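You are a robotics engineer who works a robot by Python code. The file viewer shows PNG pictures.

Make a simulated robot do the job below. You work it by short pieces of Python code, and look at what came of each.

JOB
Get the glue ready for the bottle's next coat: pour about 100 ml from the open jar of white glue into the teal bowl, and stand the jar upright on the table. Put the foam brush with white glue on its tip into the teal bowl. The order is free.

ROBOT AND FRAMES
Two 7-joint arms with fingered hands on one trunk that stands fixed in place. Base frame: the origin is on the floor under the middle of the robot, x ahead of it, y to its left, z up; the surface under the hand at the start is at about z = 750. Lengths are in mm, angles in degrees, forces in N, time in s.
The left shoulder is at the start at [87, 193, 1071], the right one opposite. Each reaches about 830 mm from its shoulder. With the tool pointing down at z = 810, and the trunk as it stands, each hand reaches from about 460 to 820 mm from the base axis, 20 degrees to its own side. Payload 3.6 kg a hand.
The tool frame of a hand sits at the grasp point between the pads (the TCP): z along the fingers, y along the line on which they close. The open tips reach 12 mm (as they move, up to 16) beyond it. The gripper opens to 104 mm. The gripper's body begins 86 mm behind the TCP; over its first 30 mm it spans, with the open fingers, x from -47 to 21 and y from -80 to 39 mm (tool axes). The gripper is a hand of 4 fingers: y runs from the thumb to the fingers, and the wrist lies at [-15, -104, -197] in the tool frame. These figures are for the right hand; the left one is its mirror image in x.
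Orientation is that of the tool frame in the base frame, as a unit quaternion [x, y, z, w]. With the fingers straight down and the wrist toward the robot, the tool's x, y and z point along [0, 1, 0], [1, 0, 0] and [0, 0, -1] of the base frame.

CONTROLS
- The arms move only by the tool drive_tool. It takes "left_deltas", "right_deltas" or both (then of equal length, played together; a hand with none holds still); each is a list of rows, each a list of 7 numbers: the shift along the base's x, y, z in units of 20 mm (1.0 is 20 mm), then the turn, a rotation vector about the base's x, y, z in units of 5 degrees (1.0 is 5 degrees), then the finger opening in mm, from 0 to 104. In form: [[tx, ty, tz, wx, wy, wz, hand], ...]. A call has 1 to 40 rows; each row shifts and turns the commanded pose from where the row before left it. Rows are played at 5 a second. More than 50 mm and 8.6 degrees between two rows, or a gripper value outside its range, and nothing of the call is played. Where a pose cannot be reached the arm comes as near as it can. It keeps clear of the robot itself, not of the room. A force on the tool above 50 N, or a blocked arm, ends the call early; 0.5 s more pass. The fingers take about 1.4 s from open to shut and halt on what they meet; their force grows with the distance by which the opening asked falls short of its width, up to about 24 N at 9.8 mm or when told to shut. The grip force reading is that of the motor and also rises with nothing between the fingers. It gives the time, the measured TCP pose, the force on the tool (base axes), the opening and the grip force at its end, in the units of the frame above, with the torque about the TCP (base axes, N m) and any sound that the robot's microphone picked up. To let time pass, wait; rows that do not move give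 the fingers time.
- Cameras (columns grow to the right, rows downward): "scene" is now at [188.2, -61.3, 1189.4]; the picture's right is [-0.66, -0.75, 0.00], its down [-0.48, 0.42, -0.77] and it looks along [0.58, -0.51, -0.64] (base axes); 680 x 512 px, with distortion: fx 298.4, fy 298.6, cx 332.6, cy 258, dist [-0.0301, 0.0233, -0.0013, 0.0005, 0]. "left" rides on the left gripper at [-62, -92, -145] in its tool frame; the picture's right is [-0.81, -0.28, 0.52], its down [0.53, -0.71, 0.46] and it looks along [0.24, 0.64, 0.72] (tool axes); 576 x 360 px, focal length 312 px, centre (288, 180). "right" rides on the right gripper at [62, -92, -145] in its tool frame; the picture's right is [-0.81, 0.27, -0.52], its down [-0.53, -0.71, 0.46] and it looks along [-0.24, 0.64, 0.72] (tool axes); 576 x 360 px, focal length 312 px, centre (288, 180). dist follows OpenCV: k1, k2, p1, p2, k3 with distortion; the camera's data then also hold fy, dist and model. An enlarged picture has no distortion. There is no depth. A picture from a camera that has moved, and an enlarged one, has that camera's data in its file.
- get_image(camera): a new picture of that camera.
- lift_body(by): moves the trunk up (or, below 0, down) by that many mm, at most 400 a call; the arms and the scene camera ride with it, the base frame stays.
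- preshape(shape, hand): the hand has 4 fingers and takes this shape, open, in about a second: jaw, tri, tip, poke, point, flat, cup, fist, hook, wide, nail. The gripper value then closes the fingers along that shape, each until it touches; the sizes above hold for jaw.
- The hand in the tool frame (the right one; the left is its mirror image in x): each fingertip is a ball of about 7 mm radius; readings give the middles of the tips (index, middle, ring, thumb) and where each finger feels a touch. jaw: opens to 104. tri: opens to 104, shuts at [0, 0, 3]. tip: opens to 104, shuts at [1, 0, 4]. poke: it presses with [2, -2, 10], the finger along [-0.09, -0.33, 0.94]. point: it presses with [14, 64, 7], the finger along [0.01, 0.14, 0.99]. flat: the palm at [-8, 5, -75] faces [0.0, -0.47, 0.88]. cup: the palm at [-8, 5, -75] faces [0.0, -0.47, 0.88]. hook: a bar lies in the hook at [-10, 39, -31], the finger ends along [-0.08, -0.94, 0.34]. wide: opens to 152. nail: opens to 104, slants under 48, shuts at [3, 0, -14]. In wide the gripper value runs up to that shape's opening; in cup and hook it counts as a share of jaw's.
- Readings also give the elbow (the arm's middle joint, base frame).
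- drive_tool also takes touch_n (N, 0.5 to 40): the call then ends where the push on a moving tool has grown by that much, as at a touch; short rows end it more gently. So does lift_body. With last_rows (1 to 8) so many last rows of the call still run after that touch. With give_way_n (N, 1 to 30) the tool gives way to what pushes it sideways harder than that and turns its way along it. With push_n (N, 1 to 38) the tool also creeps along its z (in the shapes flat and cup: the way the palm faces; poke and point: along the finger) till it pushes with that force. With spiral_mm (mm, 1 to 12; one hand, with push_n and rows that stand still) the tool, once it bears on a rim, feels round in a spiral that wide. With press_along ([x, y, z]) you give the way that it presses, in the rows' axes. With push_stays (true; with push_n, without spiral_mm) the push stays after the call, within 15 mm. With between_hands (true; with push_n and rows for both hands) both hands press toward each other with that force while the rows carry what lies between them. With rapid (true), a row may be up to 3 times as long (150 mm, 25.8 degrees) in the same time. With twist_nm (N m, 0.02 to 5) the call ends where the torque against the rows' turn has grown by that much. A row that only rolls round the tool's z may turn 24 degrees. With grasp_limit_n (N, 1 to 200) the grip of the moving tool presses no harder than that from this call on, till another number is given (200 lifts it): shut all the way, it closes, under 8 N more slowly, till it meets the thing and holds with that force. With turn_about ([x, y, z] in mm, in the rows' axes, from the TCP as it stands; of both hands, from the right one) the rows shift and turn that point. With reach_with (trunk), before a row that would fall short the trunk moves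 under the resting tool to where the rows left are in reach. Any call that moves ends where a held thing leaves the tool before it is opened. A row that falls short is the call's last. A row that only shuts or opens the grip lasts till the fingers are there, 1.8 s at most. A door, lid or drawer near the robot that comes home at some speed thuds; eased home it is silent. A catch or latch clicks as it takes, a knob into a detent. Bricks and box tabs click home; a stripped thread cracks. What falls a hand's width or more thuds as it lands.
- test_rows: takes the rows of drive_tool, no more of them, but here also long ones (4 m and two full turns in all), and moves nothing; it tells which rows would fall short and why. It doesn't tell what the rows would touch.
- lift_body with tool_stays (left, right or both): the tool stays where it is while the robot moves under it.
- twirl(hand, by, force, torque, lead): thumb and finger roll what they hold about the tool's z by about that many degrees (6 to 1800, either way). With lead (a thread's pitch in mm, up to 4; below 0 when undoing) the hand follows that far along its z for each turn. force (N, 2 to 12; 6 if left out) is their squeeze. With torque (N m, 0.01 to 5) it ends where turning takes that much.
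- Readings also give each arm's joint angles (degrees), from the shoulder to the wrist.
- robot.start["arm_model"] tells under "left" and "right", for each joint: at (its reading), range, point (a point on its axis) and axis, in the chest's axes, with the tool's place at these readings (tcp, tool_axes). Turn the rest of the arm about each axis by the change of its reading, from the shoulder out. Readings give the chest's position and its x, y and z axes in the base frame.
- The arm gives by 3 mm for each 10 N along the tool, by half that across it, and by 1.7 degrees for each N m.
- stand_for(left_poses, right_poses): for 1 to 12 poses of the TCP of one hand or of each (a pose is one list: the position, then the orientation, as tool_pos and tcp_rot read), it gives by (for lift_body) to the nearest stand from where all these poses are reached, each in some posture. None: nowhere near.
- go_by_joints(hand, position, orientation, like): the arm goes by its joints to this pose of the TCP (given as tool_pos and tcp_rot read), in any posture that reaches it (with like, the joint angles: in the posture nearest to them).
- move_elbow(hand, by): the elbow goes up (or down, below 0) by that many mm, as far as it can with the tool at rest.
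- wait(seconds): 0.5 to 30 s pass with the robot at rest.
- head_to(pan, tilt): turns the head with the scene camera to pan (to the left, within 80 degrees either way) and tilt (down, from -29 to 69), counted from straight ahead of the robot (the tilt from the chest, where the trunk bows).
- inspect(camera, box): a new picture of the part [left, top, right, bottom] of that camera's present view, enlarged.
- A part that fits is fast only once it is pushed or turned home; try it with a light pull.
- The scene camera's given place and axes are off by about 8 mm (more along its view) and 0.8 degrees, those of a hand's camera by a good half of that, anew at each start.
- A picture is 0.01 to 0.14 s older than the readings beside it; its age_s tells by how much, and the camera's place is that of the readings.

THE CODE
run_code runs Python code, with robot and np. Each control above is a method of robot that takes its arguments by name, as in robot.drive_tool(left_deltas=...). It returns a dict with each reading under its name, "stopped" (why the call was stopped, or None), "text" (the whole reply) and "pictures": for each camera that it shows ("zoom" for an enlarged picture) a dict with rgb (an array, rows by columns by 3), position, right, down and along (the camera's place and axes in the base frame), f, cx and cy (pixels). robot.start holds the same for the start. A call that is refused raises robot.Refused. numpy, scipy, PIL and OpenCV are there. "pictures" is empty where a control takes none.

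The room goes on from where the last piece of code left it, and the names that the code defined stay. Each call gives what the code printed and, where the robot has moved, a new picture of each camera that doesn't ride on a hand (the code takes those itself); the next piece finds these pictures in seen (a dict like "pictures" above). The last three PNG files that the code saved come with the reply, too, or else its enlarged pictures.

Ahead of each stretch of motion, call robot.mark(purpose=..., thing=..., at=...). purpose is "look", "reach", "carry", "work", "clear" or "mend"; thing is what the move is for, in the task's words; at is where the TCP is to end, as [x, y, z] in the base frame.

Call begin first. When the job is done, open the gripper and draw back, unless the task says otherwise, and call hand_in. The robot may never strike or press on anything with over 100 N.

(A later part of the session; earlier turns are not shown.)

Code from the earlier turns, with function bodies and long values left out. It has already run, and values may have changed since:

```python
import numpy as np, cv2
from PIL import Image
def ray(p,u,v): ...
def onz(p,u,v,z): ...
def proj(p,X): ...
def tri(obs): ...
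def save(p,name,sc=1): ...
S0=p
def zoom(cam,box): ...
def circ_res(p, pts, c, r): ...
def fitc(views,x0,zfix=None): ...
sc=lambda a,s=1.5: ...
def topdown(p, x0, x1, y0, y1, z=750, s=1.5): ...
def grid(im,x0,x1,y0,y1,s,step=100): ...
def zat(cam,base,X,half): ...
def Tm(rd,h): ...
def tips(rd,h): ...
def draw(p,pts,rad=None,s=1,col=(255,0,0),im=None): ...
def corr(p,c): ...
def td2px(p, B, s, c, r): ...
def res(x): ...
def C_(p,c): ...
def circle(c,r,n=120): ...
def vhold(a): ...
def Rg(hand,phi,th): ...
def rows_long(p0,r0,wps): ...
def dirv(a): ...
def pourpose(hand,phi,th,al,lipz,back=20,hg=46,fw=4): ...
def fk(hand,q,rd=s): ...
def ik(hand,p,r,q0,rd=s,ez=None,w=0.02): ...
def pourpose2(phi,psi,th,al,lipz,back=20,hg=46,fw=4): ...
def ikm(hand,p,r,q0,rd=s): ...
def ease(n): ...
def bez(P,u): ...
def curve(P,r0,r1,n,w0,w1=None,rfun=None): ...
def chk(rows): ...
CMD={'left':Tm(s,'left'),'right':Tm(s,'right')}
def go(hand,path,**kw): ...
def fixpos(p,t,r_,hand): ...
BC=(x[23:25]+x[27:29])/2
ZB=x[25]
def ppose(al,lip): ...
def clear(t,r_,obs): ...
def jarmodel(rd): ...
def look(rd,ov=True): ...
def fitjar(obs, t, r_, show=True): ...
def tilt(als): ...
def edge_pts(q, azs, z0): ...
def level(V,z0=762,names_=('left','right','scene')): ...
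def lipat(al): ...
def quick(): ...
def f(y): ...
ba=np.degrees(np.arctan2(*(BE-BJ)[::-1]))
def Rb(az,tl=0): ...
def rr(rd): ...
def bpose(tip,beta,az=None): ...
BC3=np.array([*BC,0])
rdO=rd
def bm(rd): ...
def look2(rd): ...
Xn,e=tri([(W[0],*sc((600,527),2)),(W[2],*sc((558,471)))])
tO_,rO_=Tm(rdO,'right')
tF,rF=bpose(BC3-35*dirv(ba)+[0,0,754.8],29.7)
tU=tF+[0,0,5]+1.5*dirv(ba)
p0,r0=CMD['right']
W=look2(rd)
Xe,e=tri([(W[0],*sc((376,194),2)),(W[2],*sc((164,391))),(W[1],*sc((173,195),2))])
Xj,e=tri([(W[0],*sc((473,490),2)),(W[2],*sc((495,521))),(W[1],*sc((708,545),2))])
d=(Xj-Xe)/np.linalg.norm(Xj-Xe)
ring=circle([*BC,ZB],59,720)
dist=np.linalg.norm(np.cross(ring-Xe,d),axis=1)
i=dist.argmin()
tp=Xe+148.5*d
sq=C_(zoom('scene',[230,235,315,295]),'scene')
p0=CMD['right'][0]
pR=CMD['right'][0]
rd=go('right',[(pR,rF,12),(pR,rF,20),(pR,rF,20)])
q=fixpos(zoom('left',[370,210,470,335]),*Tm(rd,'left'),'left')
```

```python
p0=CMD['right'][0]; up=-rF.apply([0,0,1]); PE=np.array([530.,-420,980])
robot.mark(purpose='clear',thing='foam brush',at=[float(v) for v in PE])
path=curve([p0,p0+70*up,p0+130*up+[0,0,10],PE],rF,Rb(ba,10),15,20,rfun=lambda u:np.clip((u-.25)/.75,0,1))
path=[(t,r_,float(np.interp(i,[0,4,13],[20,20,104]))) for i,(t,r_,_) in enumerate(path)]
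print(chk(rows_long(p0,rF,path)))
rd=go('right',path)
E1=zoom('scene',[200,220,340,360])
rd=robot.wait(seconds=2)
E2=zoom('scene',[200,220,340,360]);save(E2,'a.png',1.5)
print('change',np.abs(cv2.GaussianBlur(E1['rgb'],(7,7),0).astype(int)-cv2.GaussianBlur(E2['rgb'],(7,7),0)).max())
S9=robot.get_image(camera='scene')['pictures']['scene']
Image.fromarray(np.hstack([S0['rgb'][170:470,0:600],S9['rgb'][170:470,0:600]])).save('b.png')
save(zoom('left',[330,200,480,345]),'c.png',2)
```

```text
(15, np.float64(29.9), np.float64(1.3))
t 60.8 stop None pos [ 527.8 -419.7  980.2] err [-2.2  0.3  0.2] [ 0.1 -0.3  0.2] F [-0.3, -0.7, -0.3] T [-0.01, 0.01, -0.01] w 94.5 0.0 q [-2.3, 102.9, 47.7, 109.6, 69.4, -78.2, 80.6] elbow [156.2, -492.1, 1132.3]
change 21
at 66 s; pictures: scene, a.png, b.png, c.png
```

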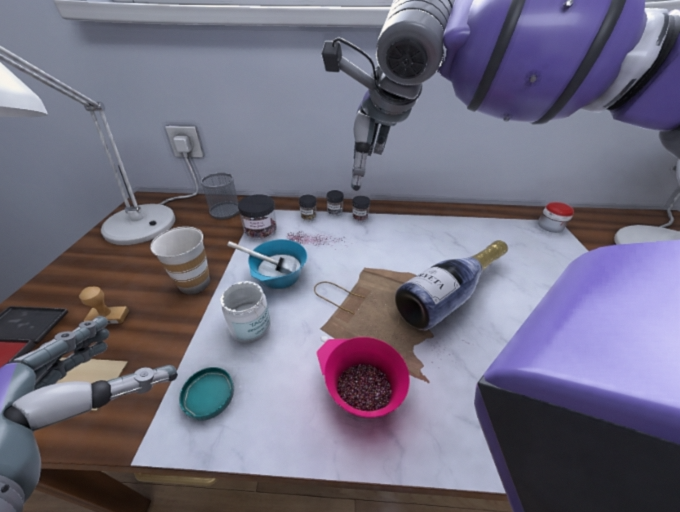

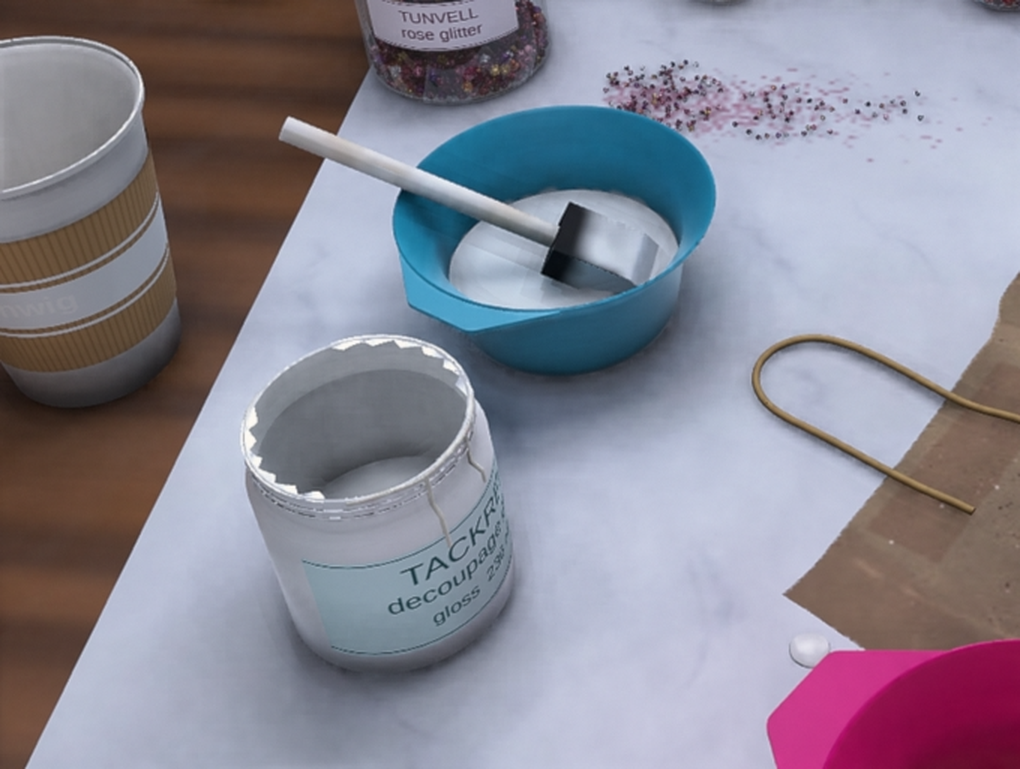

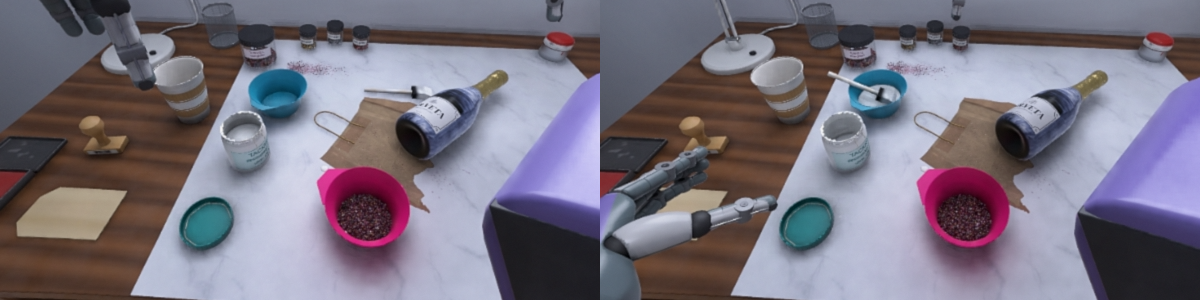

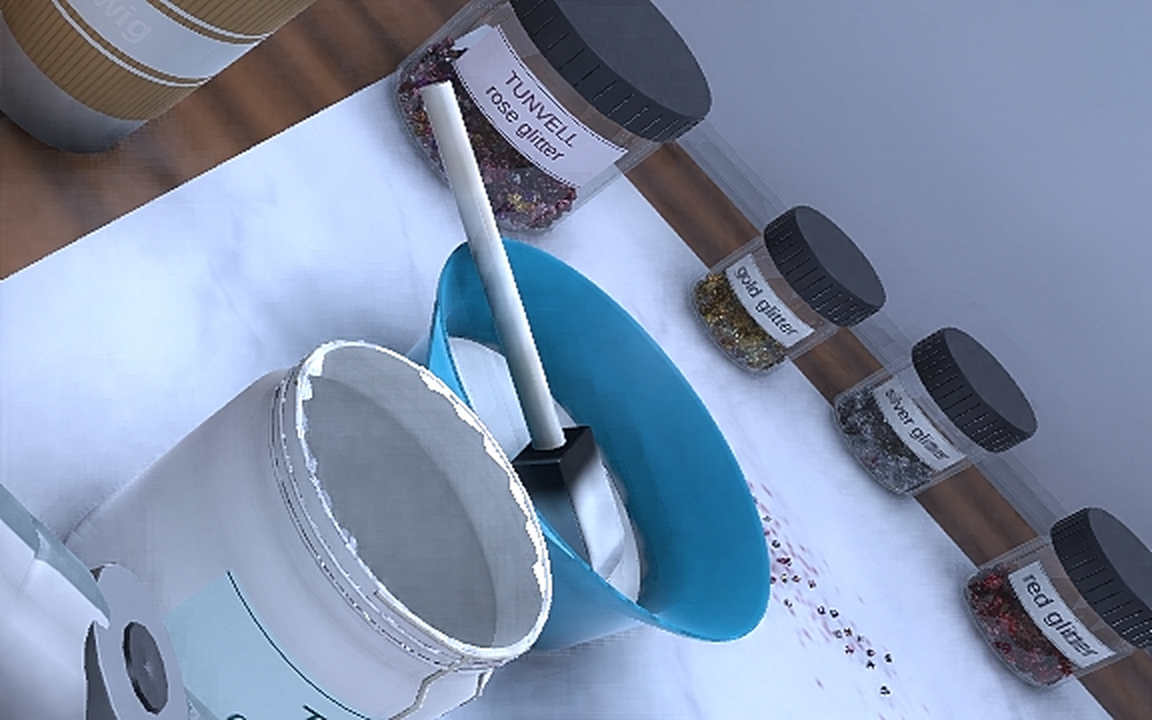

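Request:
hand_in()

```text
Handed in.
```

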